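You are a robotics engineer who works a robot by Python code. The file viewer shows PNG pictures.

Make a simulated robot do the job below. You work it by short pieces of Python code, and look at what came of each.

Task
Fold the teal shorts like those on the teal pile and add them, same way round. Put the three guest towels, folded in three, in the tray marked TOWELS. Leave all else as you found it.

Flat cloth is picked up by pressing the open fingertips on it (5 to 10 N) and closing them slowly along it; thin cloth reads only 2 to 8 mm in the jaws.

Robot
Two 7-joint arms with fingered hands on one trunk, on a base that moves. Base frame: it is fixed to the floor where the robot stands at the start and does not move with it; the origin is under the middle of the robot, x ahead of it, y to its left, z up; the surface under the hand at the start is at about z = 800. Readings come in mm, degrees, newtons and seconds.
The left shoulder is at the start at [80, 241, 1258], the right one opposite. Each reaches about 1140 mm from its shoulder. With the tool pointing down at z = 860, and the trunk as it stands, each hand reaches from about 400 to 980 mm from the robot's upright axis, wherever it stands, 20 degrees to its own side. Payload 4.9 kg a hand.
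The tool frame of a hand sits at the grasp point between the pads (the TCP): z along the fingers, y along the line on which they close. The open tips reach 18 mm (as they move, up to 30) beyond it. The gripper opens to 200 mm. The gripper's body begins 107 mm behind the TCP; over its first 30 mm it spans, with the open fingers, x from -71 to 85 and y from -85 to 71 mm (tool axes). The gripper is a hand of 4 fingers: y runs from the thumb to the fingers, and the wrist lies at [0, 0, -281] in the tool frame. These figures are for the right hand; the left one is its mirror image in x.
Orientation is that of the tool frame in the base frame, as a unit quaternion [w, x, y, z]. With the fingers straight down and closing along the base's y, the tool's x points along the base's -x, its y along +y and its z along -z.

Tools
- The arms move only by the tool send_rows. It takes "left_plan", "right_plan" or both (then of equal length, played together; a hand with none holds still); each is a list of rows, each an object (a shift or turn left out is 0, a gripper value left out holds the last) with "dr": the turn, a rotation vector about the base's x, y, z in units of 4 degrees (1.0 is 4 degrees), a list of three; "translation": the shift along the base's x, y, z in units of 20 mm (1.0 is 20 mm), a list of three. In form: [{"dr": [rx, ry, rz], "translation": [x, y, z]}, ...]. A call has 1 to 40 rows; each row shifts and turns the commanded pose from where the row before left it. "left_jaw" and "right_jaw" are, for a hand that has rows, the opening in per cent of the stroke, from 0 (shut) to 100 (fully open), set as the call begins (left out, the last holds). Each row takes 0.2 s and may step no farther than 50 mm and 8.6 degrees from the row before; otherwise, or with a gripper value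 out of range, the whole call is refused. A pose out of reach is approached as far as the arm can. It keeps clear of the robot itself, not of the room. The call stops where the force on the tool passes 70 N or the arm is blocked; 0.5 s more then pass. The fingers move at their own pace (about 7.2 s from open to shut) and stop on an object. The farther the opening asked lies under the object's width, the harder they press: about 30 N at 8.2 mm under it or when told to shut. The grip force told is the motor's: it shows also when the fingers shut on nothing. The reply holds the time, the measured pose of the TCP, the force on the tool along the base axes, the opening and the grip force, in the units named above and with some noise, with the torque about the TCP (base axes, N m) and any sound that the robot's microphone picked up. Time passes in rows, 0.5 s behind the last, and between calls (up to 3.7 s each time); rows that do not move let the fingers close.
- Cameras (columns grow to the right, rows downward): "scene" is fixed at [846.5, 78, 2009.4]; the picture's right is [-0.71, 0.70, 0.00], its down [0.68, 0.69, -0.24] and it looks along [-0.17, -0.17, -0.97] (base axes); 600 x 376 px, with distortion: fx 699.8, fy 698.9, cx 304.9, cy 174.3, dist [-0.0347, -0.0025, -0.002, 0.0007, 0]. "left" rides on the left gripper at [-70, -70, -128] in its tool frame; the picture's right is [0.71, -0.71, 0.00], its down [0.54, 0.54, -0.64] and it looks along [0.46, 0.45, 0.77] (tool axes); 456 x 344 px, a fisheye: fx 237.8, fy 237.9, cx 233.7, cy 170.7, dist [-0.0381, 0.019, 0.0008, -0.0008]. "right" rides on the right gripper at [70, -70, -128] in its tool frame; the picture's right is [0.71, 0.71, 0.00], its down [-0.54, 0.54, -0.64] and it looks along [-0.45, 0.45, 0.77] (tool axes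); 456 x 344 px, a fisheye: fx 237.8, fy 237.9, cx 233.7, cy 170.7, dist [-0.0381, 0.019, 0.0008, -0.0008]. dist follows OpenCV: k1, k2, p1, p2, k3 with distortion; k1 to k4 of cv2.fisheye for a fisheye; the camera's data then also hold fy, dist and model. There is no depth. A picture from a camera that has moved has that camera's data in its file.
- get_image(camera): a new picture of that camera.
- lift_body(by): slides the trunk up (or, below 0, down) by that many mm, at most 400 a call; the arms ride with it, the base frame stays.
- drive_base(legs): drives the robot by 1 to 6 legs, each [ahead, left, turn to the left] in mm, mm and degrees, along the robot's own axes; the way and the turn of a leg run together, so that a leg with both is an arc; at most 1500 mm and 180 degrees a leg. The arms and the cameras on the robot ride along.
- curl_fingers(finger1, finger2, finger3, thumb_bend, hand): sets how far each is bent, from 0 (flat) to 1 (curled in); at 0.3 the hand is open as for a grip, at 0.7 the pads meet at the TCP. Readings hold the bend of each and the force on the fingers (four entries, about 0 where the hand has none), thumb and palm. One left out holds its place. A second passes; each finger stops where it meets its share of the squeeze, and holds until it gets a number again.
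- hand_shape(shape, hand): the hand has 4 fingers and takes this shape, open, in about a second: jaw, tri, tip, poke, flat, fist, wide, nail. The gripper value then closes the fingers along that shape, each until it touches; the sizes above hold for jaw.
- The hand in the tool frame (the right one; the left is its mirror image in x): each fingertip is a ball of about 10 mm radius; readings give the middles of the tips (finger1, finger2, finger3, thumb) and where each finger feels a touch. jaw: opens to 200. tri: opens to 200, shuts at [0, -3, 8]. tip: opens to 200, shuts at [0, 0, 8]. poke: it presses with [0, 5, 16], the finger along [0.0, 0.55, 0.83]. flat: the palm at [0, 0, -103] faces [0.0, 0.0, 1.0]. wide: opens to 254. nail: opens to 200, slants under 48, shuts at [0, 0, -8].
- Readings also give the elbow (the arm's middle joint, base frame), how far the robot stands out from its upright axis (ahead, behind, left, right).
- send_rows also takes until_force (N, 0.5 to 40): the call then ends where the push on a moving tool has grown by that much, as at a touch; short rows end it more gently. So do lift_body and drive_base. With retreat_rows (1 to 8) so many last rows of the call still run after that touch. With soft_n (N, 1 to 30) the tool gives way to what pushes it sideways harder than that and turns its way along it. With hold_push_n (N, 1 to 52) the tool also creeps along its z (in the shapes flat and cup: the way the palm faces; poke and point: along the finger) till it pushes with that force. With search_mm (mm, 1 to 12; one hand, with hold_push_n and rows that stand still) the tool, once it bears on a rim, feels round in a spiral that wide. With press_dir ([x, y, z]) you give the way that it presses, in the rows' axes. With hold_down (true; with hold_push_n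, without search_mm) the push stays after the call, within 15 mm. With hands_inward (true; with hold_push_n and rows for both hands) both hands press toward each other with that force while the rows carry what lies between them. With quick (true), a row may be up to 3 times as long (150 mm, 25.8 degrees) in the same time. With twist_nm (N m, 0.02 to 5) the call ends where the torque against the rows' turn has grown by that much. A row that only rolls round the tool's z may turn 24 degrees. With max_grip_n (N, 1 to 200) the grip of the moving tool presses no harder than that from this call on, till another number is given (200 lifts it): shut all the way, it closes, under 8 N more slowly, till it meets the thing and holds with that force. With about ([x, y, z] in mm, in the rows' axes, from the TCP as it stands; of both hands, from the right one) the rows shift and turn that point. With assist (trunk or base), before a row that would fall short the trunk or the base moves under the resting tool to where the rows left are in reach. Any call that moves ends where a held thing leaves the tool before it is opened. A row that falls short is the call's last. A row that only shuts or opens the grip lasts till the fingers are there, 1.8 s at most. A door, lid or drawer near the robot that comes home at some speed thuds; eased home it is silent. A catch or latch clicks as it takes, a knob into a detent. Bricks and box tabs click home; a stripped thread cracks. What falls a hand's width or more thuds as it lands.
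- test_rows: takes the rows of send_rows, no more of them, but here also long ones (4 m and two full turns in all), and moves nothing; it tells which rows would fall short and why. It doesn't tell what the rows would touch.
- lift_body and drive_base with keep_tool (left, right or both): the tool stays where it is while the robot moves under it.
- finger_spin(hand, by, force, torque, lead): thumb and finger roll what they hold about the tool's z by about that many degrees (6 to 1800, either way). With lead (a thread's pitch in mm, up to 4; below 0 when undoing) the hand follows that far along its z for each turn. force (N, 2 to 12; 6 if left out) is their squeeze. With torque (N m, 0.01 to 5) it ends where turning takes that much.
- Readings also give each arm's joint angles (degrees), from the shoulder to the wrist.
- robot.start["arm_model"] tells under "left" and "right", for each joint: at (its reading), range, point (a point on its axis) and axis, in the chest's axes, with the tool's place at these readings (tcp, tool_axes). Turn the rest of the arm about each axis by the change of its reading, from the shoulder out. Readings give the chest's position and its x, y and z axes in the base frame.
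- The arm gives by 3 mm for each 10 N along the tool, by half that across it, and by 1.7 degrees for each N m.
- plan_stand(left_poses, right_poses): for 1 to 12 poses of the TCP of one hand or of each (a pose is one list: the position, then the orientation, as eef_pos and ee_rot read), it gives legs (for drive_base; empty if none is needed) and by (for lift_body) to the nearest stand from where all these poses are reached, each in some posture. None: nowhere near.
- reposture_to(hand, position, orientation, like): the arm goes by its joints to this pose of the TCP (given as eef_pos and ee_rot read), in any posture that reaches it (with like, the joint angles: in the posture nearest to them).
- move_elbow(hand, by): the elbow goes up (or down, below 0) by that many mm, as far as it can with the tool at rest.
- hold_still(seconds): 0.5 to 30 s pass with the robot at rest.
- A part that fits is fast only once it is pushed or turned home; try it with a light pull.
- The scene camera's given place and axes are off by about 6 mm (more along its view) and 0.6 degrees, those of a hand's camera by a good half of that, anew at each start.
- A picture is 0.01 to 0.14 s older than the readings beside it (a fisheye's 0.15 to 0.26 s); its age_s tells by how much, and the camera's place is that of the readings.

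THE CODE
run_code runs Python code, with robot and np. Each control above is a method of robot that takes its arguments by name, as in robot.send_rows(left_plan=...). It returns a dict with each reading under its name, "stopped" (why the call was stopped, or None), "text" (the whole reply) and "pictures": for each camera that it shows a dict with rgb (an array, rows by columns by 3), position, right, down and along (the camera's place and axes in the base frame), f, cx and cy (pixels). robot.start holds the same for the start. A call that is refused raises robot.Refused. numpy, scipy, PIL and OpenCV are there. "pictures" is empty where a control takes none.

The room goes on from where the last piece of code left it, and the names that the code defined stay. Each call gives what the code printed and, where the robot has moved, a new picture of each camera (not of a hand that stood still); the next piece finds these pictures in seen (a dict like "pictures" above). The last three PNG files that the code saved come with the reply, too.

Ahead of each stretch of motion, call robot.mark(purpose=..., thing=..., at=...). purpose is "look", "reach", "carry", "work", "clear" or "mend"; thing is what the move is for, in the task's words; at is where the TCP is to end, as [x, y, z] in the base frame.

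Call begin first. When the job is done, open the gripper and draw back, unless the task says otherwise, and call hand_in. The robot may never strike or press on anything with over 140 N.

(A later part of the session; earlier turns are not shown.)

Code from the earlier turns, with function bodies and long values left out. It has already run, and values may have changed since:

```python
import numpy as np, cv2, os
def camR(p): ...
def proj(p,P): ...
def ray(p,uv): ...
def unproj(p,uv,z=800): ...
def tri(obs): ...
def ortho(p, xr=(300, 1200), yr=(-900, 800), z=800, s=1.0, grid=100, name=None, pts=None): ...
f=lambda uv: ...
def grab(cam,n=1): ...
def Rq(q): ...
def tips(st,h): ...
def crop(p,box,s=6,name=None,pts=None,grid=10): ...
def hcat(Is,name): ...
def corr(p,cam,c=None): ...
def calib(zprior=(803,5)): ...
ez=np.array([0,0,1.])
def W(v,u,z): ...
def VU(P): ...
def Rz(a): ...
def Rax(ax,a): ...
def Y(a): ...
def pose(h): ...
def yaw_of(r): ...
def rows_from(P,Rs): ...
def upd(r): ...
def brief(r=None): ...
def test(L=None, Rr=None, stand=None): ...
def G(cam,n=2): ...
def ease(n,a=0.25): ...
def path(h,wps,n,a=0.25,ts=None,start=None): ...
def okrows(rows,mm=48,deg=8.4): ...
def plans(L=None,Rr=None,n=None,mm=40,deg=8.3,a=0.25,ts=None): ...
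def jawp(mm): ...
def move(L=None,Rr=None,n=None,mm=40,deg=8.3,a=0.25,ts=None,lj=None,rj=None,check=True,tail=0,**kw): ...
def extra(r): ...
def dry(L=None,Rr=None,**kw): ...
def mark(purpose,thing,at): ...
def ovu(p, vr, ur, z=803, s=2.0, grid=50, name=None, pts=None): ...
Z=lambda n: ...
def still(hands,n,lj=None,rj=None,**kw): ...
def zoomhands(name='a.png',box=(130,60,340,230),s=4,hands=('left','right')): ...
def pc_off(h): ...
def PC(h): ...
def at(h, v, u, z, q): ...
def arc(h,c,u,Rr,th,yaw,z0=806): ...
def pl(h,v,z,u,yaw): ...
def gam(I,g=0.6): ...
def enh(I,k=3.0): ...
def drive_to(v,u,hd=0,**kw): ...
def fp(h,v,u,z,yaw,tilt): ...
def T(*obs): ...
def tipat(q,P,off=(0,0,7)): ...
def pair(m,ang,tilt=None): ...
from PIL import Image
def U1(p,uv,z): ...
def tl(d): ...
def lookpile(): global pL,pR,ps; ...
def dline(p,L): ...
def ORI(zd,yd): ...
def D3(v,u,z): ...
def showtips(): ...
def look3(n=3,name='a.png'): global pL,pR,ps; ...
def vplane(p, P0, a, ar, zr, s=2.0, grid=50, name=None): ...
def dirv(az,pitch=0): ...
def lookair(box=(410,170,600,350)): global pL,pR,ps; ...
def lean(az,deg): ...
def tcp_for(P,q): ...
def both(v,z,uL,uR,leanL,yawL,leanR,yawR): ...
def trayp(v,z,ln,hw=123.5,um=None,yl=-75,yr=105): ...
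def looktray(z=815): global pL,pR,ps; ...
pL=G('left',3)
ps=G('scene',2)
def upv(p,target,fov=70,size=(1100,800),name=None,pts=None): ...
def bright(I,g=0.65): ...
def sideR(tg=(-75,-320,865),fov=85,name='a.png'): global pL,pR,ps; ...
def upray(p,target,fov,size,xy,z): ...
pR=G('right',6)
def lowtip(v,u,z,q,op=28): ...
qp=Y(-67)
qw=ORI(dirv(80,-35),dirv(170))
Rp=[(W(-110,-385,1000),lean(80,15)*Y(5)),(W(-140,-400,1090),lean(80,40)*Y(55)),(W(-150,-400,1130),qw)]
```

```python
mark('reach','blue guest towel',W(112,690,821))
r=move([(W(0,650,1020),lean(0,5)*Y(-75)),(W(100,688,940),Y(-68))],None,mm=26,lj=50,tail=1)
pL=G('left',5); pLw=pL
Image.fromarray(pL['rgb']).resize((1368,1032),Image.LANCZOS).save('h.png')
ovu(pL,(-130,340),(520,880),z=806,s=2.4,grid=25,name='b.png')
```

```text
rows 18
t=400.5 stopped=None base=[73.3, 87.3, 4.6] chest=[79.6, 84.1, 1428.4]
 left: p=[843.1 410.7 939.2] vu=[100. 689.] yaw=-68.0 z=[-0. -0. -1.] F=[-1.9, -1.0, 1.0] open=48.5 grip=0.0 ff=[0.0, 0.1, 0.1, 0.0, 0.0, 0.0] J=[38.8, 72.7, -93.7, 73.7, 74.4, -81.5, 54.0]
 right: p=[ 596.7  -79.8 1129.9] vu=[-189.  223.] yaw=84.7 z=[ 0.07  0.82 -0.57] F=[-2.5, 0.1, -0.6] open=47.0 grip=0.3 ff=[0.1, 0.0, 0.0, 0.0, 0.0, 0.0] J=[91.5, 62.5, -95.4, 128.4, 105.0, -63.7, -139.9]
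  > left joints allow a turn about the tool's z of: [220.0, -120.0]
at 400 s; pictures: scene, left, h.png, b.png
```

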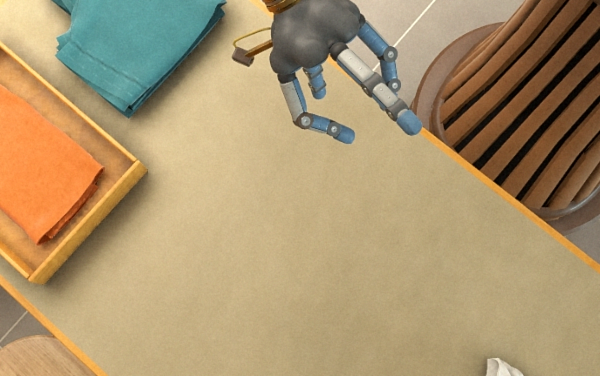

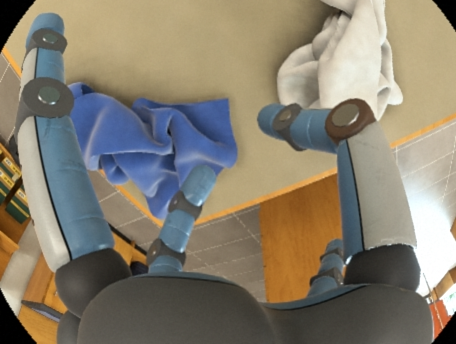

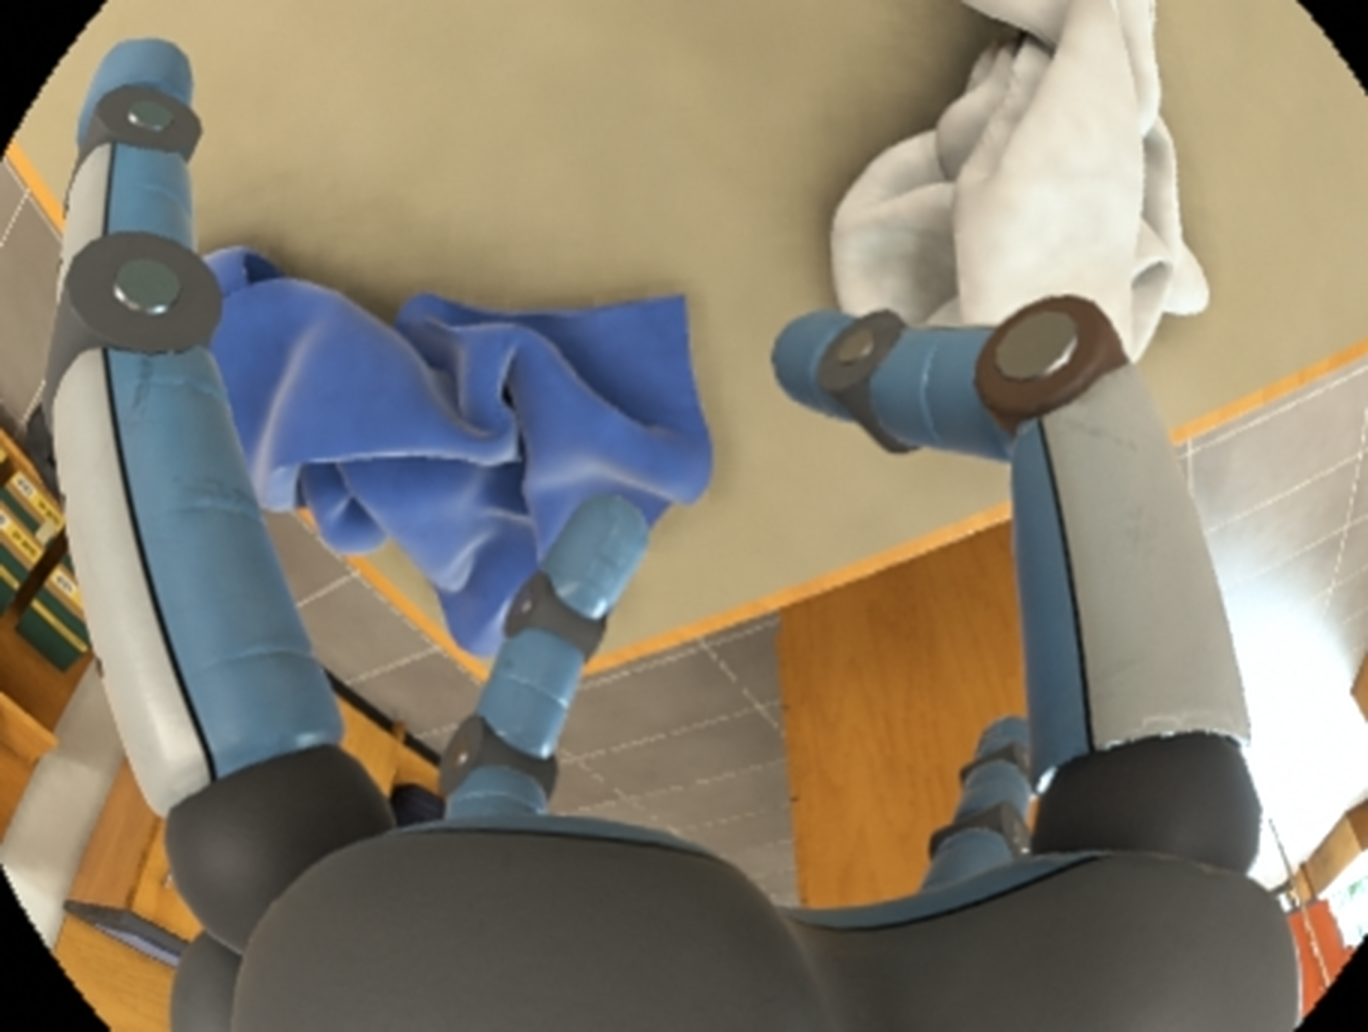

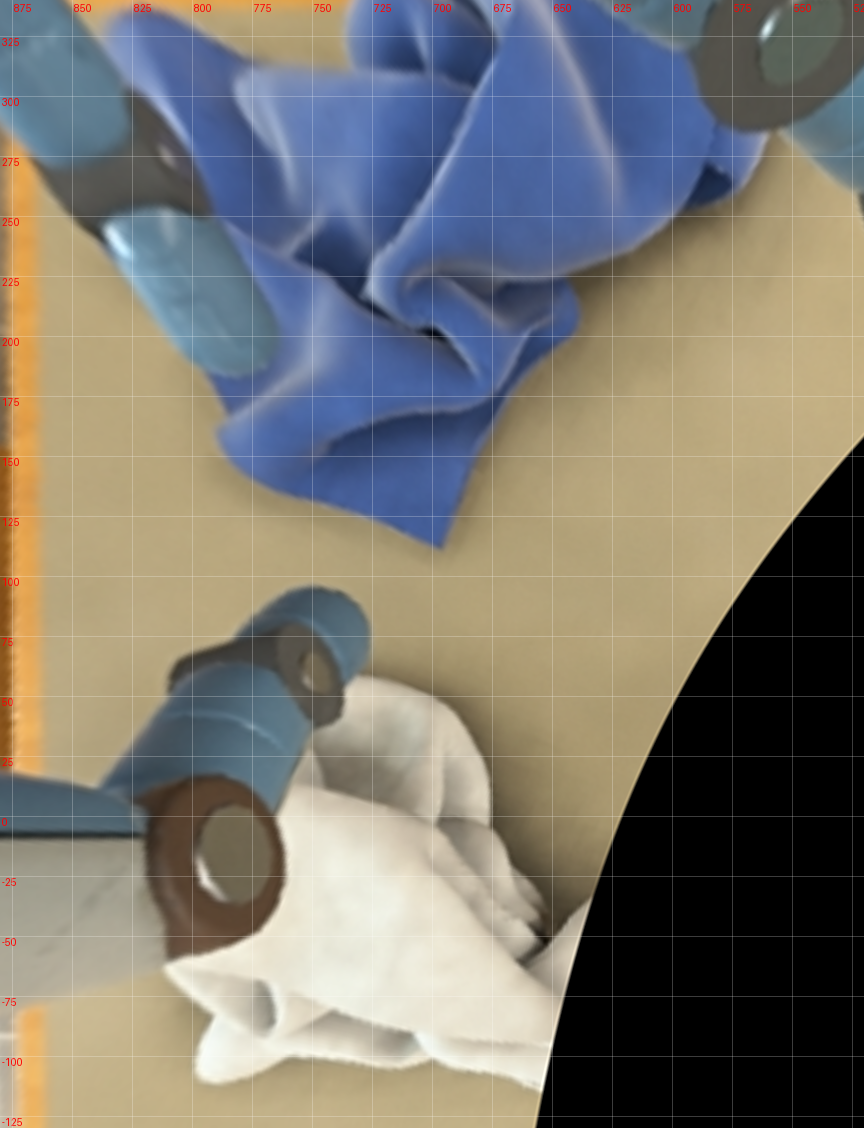

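```python
Kc=W(111.5,696,0); bis=dirv(25)
Pc=Kc+13*bis; q=Y(5.15+25-90)
mark('reach','blue guest towel',Pc+821*ez)
r=move([(Pc+870*ez,q),(Pc+826*ez,q)],None,mm=18,lj=36,tail=1)
pL=G('left',2); I1=crop(pL,(130,60,340,230),4,grid=0)
still(['left'],4,hold_push_n=7)
still(['left'],8,lj=0,hold_push_n=7)
showtips()
pL=G('left',2); hcat([I1,crop(pL,(130,60,340,230),4,grid=0)],'a.png')
```

```text
rows 10
t=402.7 stopped=None base=[73.3, 87.3, 4.6] chest=[79.3, 84.0, 1427.6]
 left: p=[864.1 425.5 826.8] vu=[123. 702.] yaw=-60.0 z=[ 0.    0.01 -1.  ] F=[0.3, -1.8, -0.2] open=35.1 grip=0.0 ff=[0.1, 0.0, 0.0, 0.0, 0.0, 0.1] J=[32.3, 66.5, -95.9, 56.6, 72.3, -72.5, 53.7]
 right: p=[ 596.4  -79.8 1130. ] vu=[-189.  223.] yaw=84.7 z=[ 0.07  0.82 -0.57] F=[-2.6, 0.1, -0.9] open=47.0 grip=0.0 ff=[0.1, 0.0, 0.0, 0.0, 0.0, 0.0] J=[91.4, 62.5, -95.3, 128.4, 105.1, -63.8, -139.9]
  > left joints allow a turn about the tool's z of: [220.0, -120.0]
t=403.9 stopped=None base=[73.3, 87.4, 4.6] chest=[78.7, 83.6, 1427.7]
 left: p=[864.9 425.2 819.7] vu=[123. 702.] yaw=-60.0 z=[ 0.01  0.01 -1.  ] F=[0.1, -1.9, 5.1] open=36.3 grip=0.0 ff=[0.0, 0.0, 0.0, 0.1, 0.0, 0.0] J=[31.9, 65.9, -95.7, 55.6, 71.8, -71.8, 53.3]
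 right: p=[ 596.4  -80.1 1129.8] vu=[-189.  223.] yaw=84.7 z=[ 0.07  0.82 -0.57] F=[-2.7, 0.0, -0.9] open=47.0 grip=0.0 ff=[0.1, 0.0, 0.0, 0.0, 0.1, 0.0] J=[91.4, 62.5, -95.4, 128.3, 105.1, -63.8, -139.9]
  > left joints allow a turn about the tool's z of: [220.0, -120.0]
t=407.2 stopped=None base=[73.3, 87.4, 4.6] chest=[78.2, 83.6, 1427.7]
 left: p=[865.  425.5 818. ] vu=[124. 702.] yaw=-59.9 z=[ 0.01  0.01 -1.  ] F=[-0.3, 0.4, 7.1] open=2.2 grip=30.2 ff=[0.0, 0.0, 0.0, 0.0, 0.1, 0.0] J=[31.6, 65.7, -95.6, 55.0, 71.8, -71.7, 53.1]
 right: p=[ 596.2  -80.  1130. ] vu=[-190.  223.] yaw=84.7 z=[ 0.07  0.82 -0.57] F=[-2.2, 0.1, -1.1] open=47.0 grip=0.1 ff=[0.0, 0.0, 0.0, 0.0, 0.0, 0.1] J=[91.4, 62.5, -95.3, 128.3, 105.1, -63.8, -139.9]
  > left joints allow a turn about the tool's z of: [220.0, -120.0]
left [([178.0, 585.0], 818), ([135.0, 708.0], 813), ([74.0, 807.0], 813), ([122.0, 702.0], 812)]
right [([-207.0, 133.0], 1018), ([-222.0, 235.0], 1126), ([-175.0, 295.0], 1258), ([-156.0, 224.0], 1125)]
at 407 s; pictures: scene, left, a.png
```

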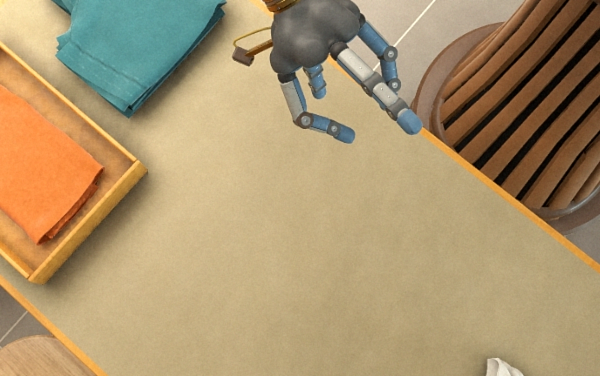

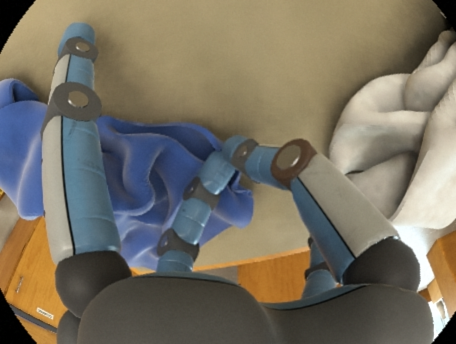

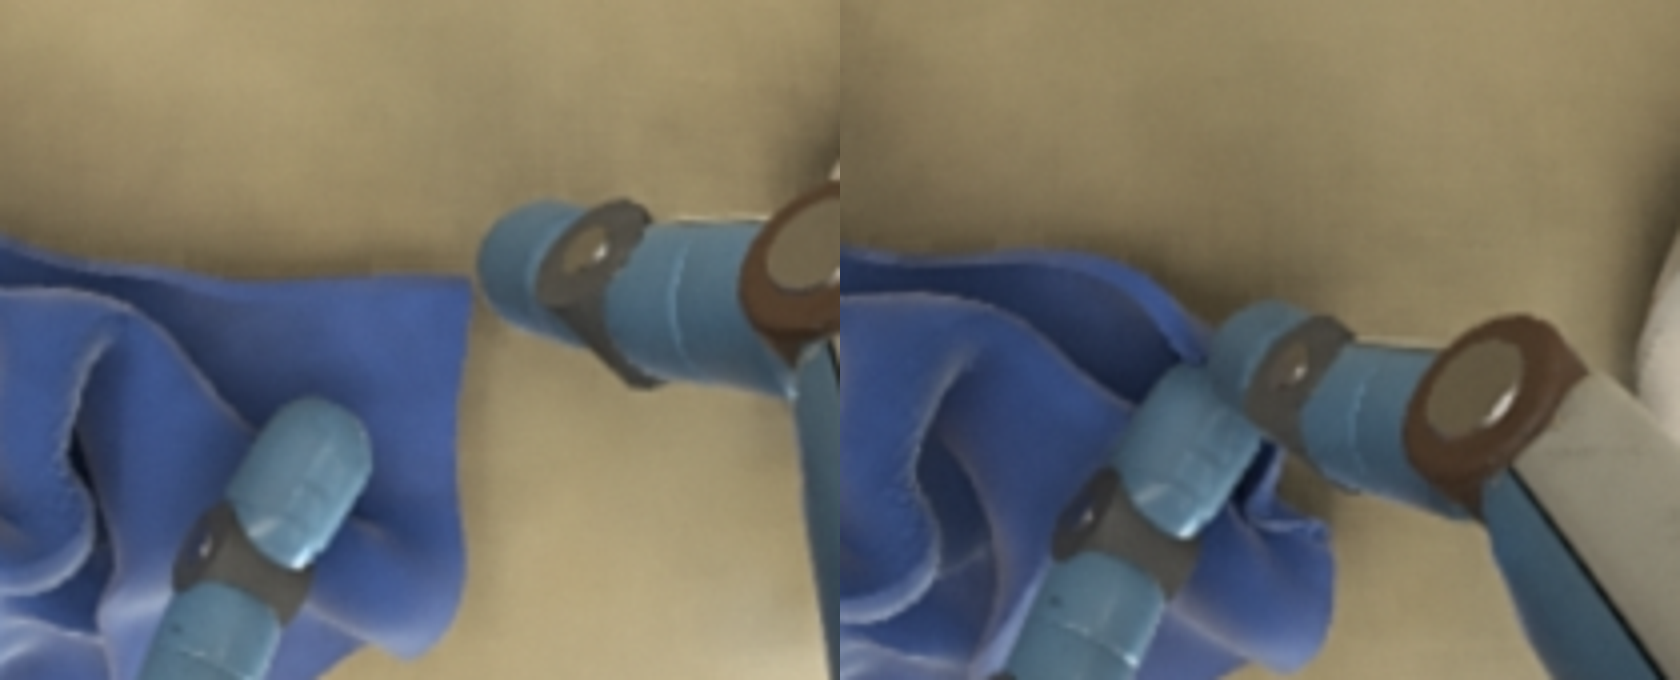

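```python
mark('carry','blue guest towel',W(-110,470,1400))
r=move([(W(128,700,870),q),(W(130,690,975),lean(0,6)*q)],None,mm=22,tail=1)
pL=G('left',2); crop(pL,(100,20,360,250),4,'a.png',grid=0)
```

```text
rows 11
t=410.0 stopped=None base=[73.3, 87.3, 4.6] chest=[79.3, 84.2, 1428.6]
 left: p=[872.  413.3 971.2] vu=[129. 689.] yaw=-59.6 z=[ 0.1  0.  -1. ] F=[0.7, 0.5, -1.7] open=1.9 grip=29.9 ff=[0.0, 0.0, 0.0, 0.1, 0.0, 0.0] J=[39.3, 74.1, -91.7, 75.2, 71.8, -79.6, 63.1]
 right: p=[ 596.5  -79.7 1130. ] vu=[-189.  223.] yaw=84.7 z=[ 0.07  0.82 -0.57] F=[-2.4, -0.2, -0.3] open=47.0 grip=0.1 ff=[0.0, 0.0, 0.0, 0.0, 0.1, 0.1] J=[91.5, 62.5, -95.4, 128.3, 105.0, -63.7, -140.0]
  > left joints allow a turn about the tool's z of: [230.0, -180.0]
at 410 s; pictures: scene, left, a.png
```

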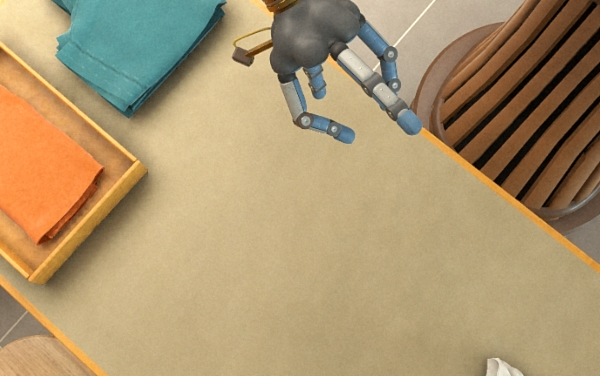

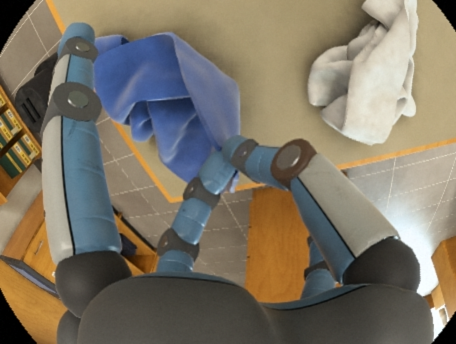

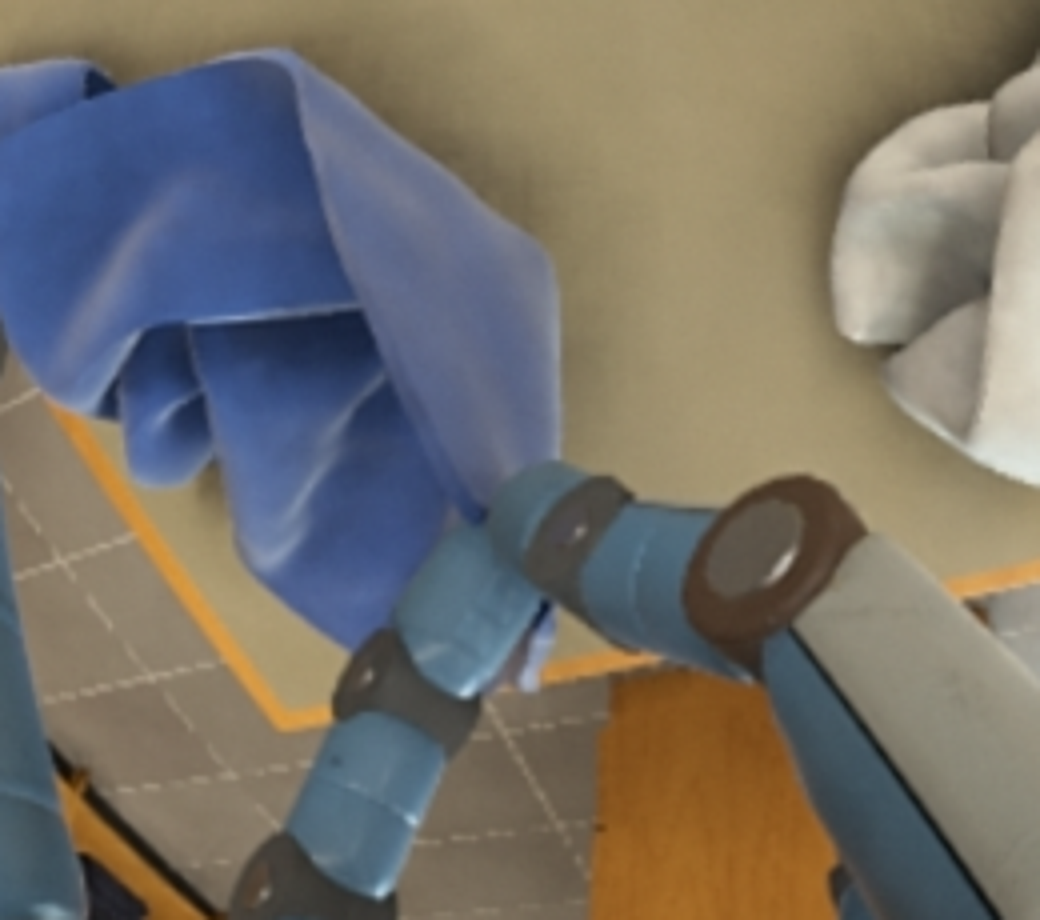

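```python
Lp=[at('left',135,640,1130,lean(0,14)*Y(-72)),at('left',120,560,1300,lean(-10,24)*Y(-92)),at('left',20,500,1395,lean(-20,26)*Y(-115)),at('left',-100,470,1400,lean(-30,25)*Y(-130))]
d=dirv(82,-10); qr=ORI(d,dirv(172))
Rp=[(W(-140,270,1130),qr)]
r=move(Lp,Rp,mm=26,tail=5)
def lookhang():
    global ps,pL,pR
    ps=G('scene',1); pL=G('left',1); pR=G('right',1)
    A=PC('left')
    hcat([crop(ps,(380,190,600,376),5,grid=10),upv(pR,np.r_[A[:2],A[2]-300],75,(700,930))],'a.png')
    hcat([crop(pR,(110,0,340,210),4,grid=10),crop(pL,(150,0,380,210),4,grid=10)],'b.png')
lookhang()
```

```text
rows 38
t=414.6 stopped=stopped in row 21 (left hand): the held thing left the tool; the commanded pose is now the measured one base=[73.3, 87.3, 4.6] chest=[78.6, 83.5, 1427.2]
 left: p=[ 840.8  254.8 1353.2] vu=[ 84. 534.] yaw=-101.9 z=[ 0.42 -0.07 -0.91] F=[0.3, -1.1, -1.4] open=1.9 grip=30.3 ff=[0.1, 0.0, 0.0, 0.0, 0.0, 0.0] J=[38.2, 98.1, -74.0, 100.5, 81.9, -87.6, 46.6]
 right: p=[ 626.5  -47.  1130. ] vu=[-156.  253.] yaw=86.2 z=[ 0.06  0.95 -0.32] F=[-3.6, 0.6, 0.2] open=47.0 grip=0.0 ff=[0.0, 0.0, 0.0, 0.0, 0.0, 0.0] J=[90.3, 51.2, -95.3, 119.5, 113.7, -63.7, -152.7]
  > left joints allow a turn about the tool's z of: [220.0, -130.0]
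  > right joints allow a turn about the tool's z of: [360.0, -20.0]
  > stopped in row 21 (left hand): the held thing left the tool; the commanded pose is now the measured one
at 415 s; pictures: scene, right, left, a.png, b.png
```

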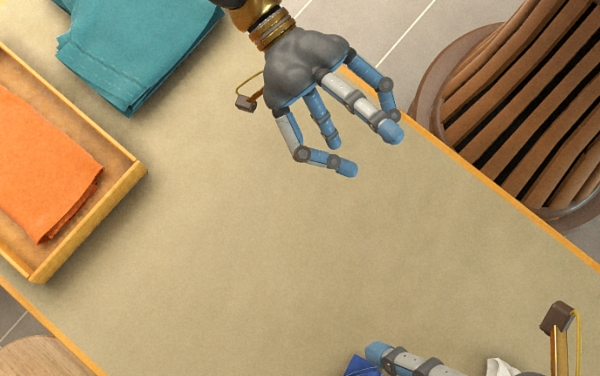

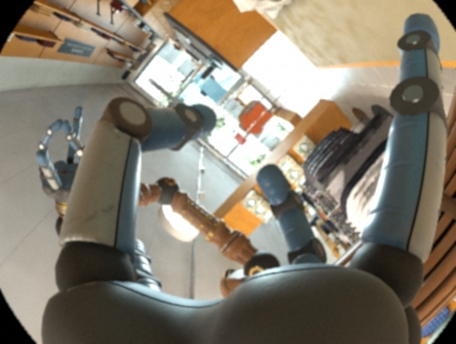

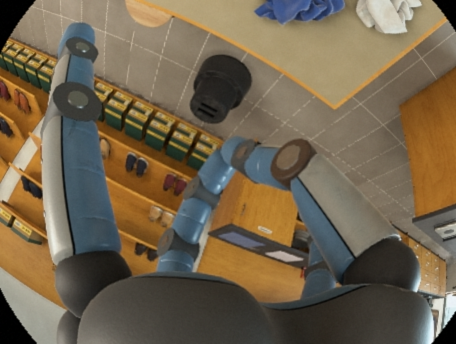

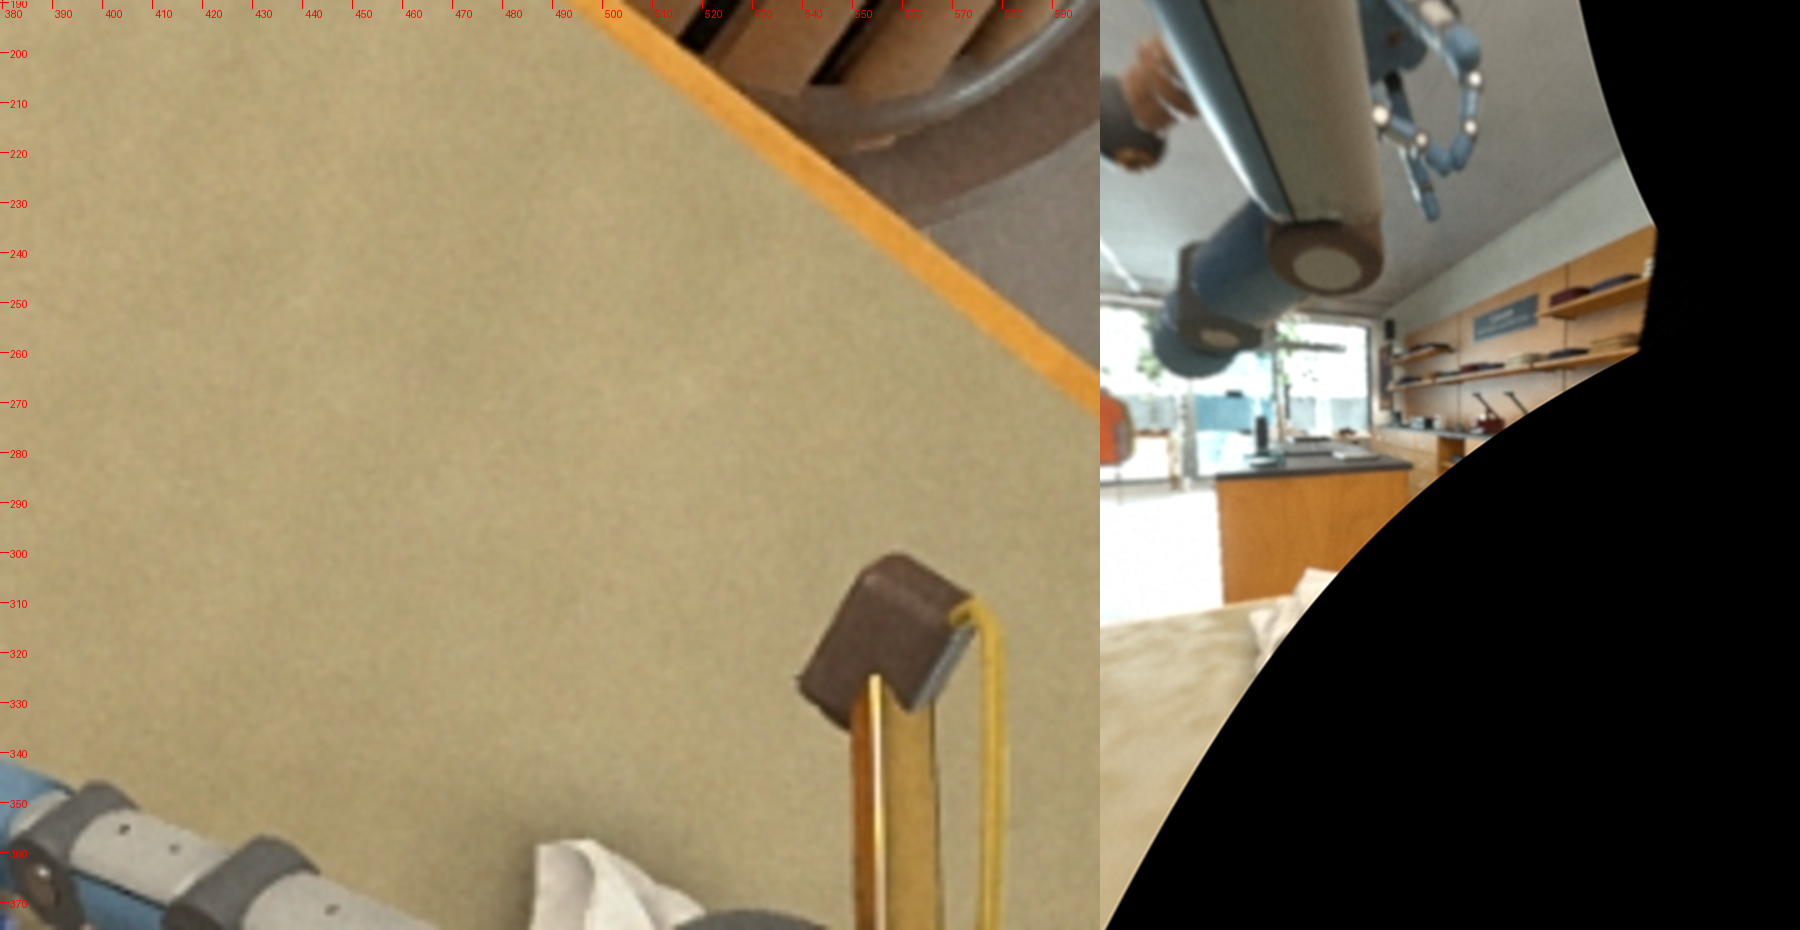

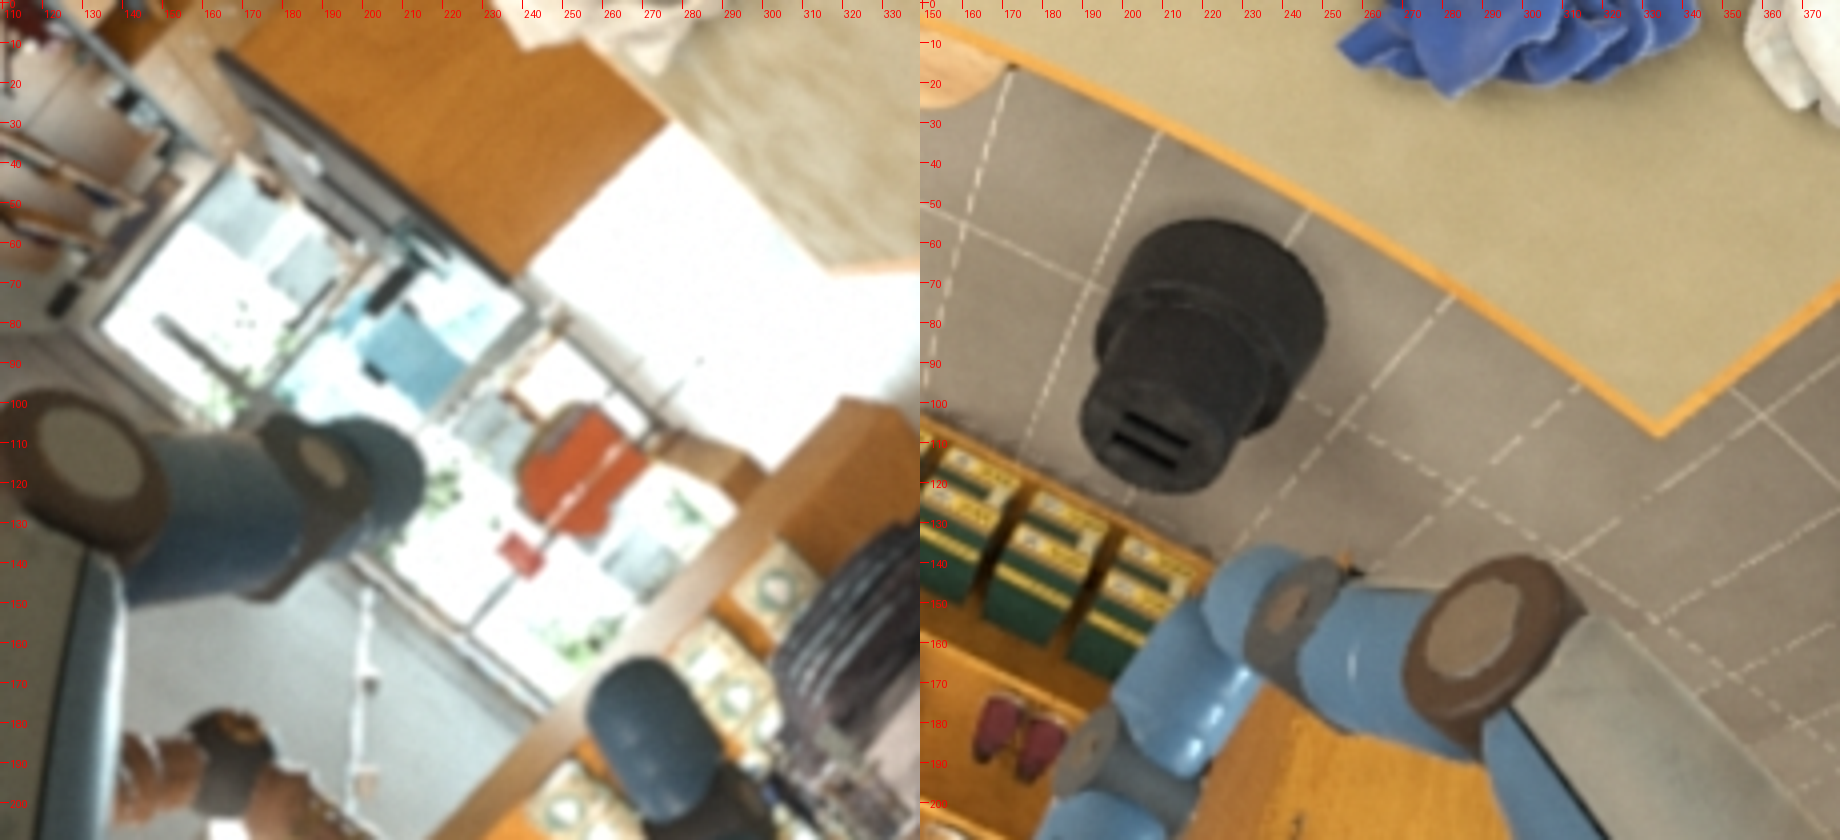

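```python
mark('mend','blue guest towel',W(150,590,1010))
r=move([(W(130,585,1010),Y(-85))],None,mm=34,lj=50,tail=1)
pL=G('left',5); ps=G('scene',3)
Image.fromarray(pL['rgb']).resize((1368,1032),Image.LANCZOS).save('h.png')
hcat([ovu(pL,(-20,300),(400,700),z=812,s=3,grid=25),ovu(ps,(-20,300),(400,700),z=812,s=3,grid=25)],'b.png')
```

```text
rows 14
t=418.1 stopped=None base=[73.3, 87.3, 4.6] chest=[79.7, 83.8, 1425.9]
 left: p=[ 881.9  310.6 1009.6] vu=[130. 586.] yaw=-85.1 z=[ 0.  0. -1.] F=[-0.8, -0.3, 0.5] open=51.4 grip=0.0 ff=[0.0, 0.0, 0.0, 0.1, 0.1, 0.0] J=[27.7, 79.0, -91.7, 69.6, 79.9, -84.4, 42.9]
 right: p=[ 626.7  -46.8 1130. ] vu=[-156.  253.] yaw=86.1 z=[ 0.06  0.95 -0.32] F=[-2.1, -1.4, -0.5] open=47.0 grip=0.1 ff=[0.0, 0.0, 0.1, 0.0, 0.1, 0.0] J=[90.4, 51.3, -95.2, 119.7, 113.7, -63.6, -152.5]
  > left joints allow a turn about the tool's z of: [210.0, -130.0]
at 418 s; pictures: scene, left, h.png, b.png
```

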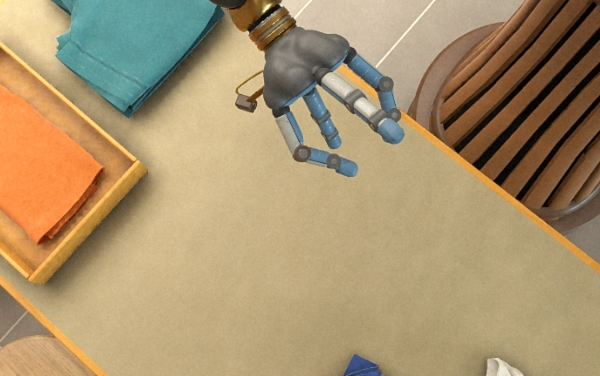

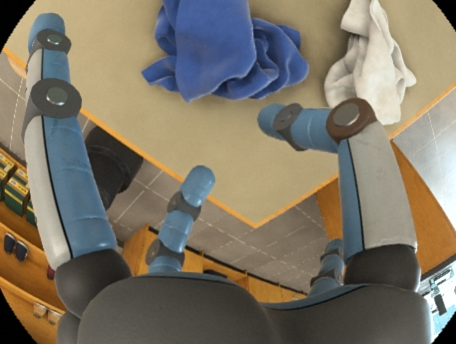

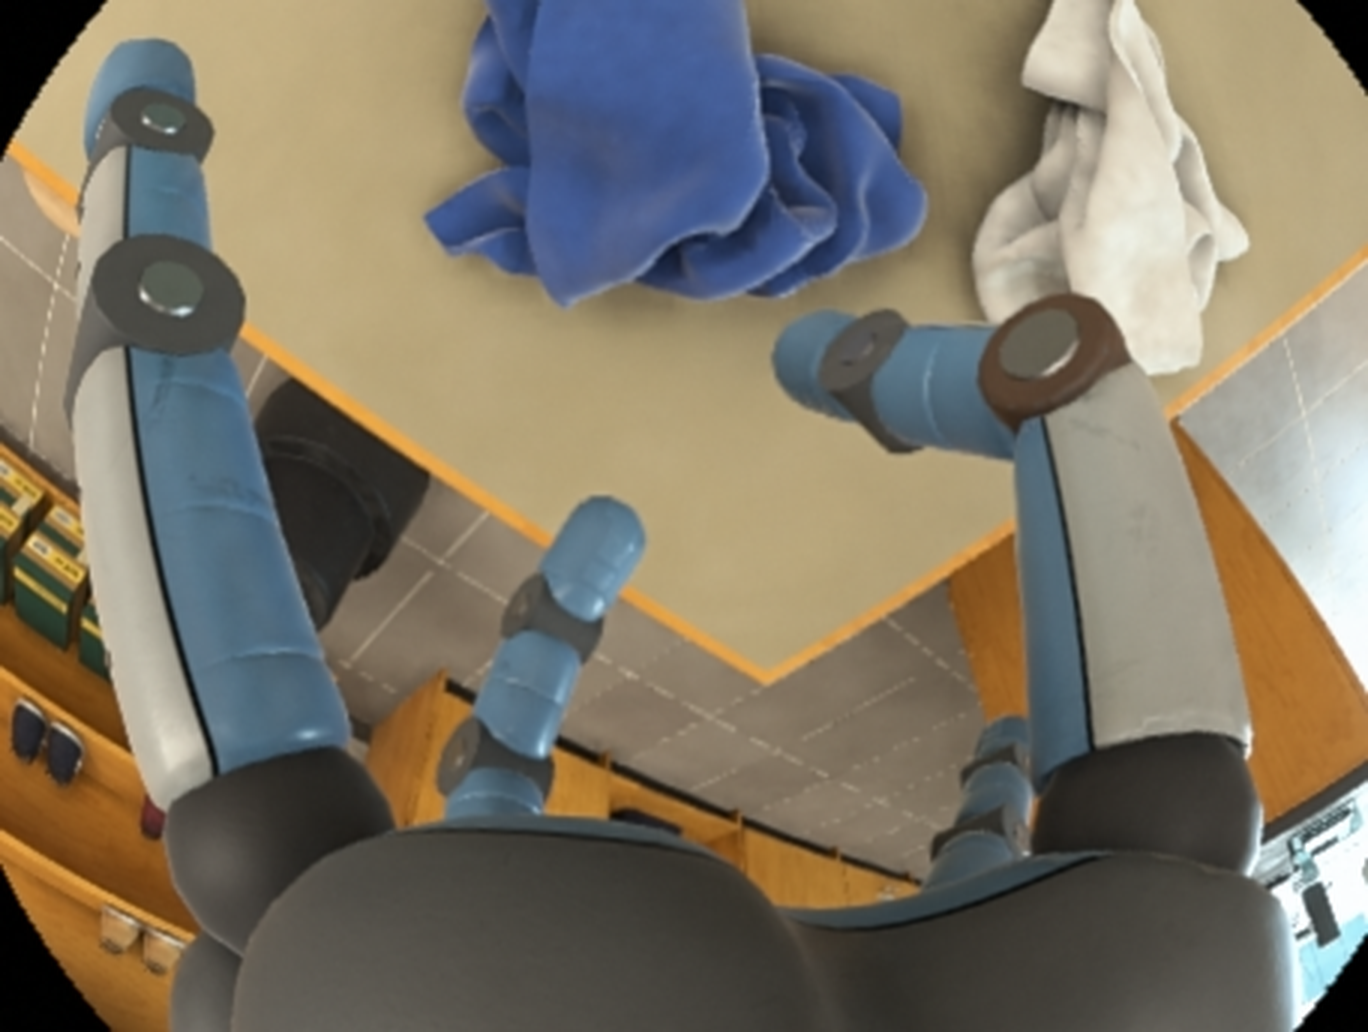

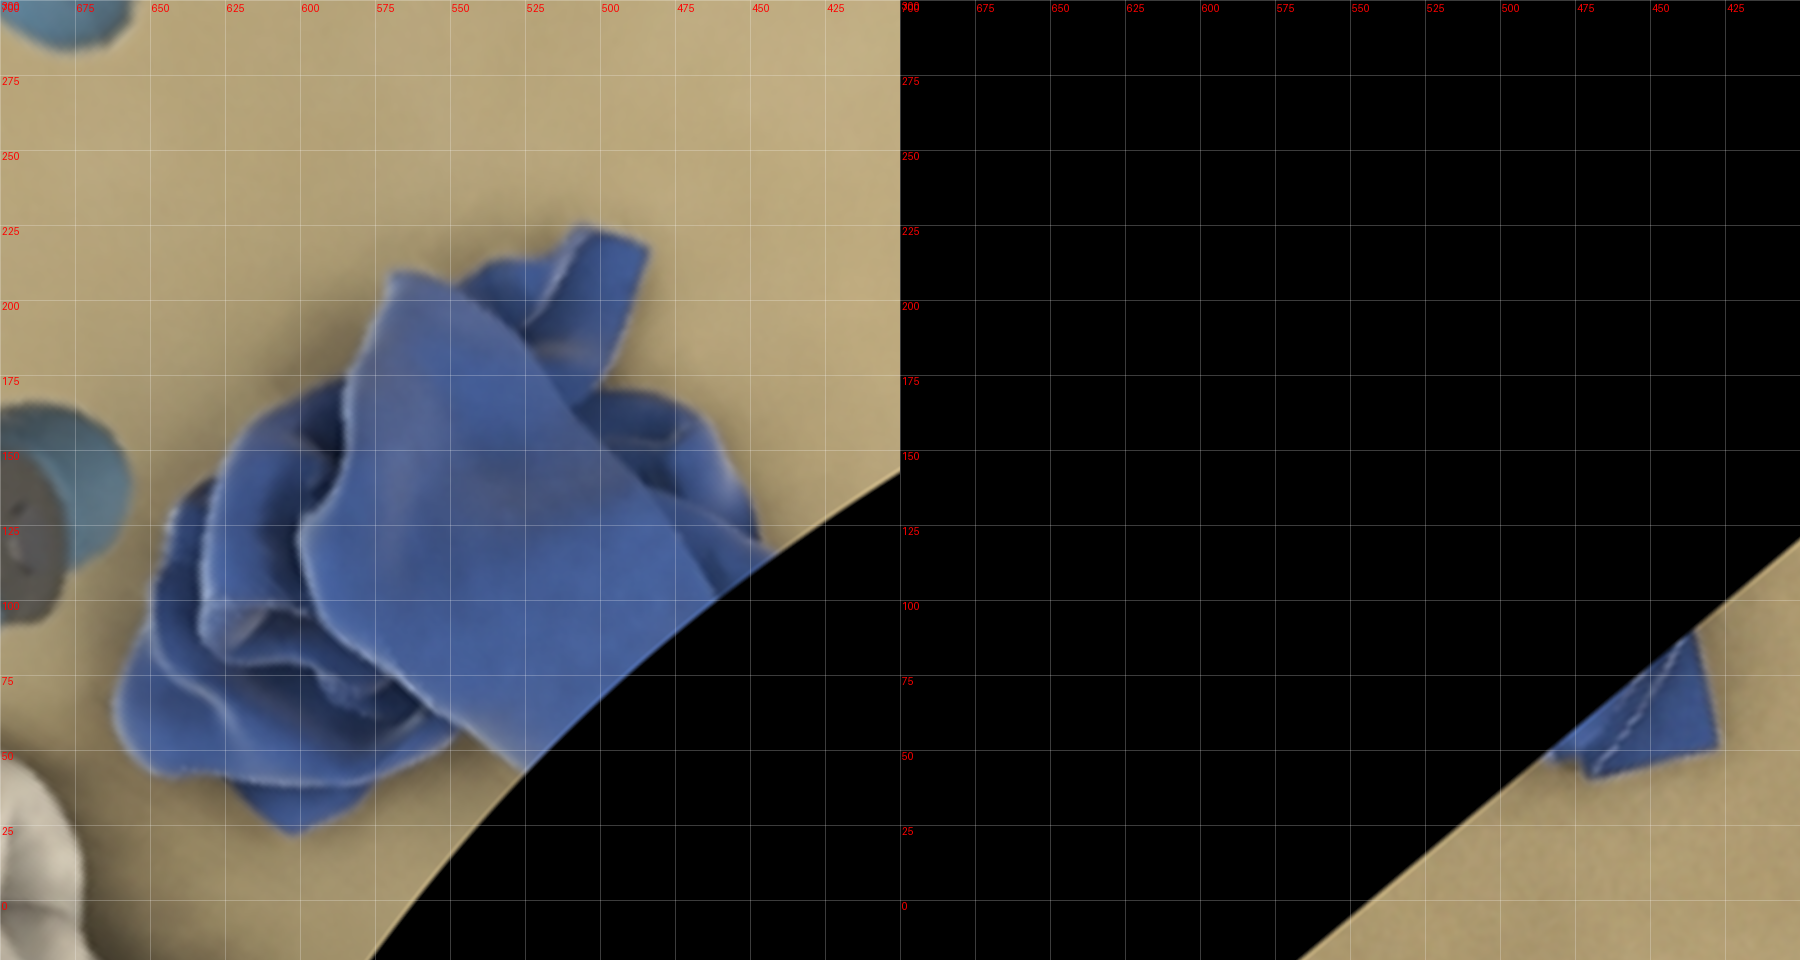

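```python
pLb1=pL
r=move([(W(55,450,975),Y(-85))],None,mm=30,tail=1)
pL=G('left',5); ps=G('scene',3); pLb2=pL
Image.fromarray(pL['rgb']).crop((100,0,400,230)).resize((1500,1150),Image.LANCZOS).save('h.png')
hcat([ovu(pL,(-20,300),(380,700),z=815,s=3,grid=25),ovu(pLb1,(-20,300),(380,700),z=815,s=3,grid=25)],'b.png')
```

```text
rows 8
t=419.9 stopped=None base=[73.3, 87.3, 4.6] chest=[79.6, 82.9, 1426.9]
 left: p=[819.2 167.7 975.2] vu=[ 55. 450.] yaw=-85.1 z=[-0. -0. -1.] F=[0.8, -0.2, -1.0] open=51.4 grip=0.0 ff=[0.0, 0.0, 0.0, 0.0, 0.0, 0.0] J=[20.6, 75.5, -93.3, 78.3, 76.4, -83.8, 59.2]
 right: p=[ 626.8  -46.8 1129.9] vu=[-156.  253.] yaw=86.1 z=[ 0.06  0.95 -0.32] F=[-1.8, -1.3, -0.3] open=47.0 grip=0.1 ff=[0.1, 0.0, 0.0, 0.1, 0.1, 0.0] J=[90.3, 51.3, -95.3, 119.7, 113.6, -63.6, -152.5]
  > left joints allow a turn about the tool's z of: [230.0, -140.0]
at 420 s; pictures: scene, left, h.png, b.png
```

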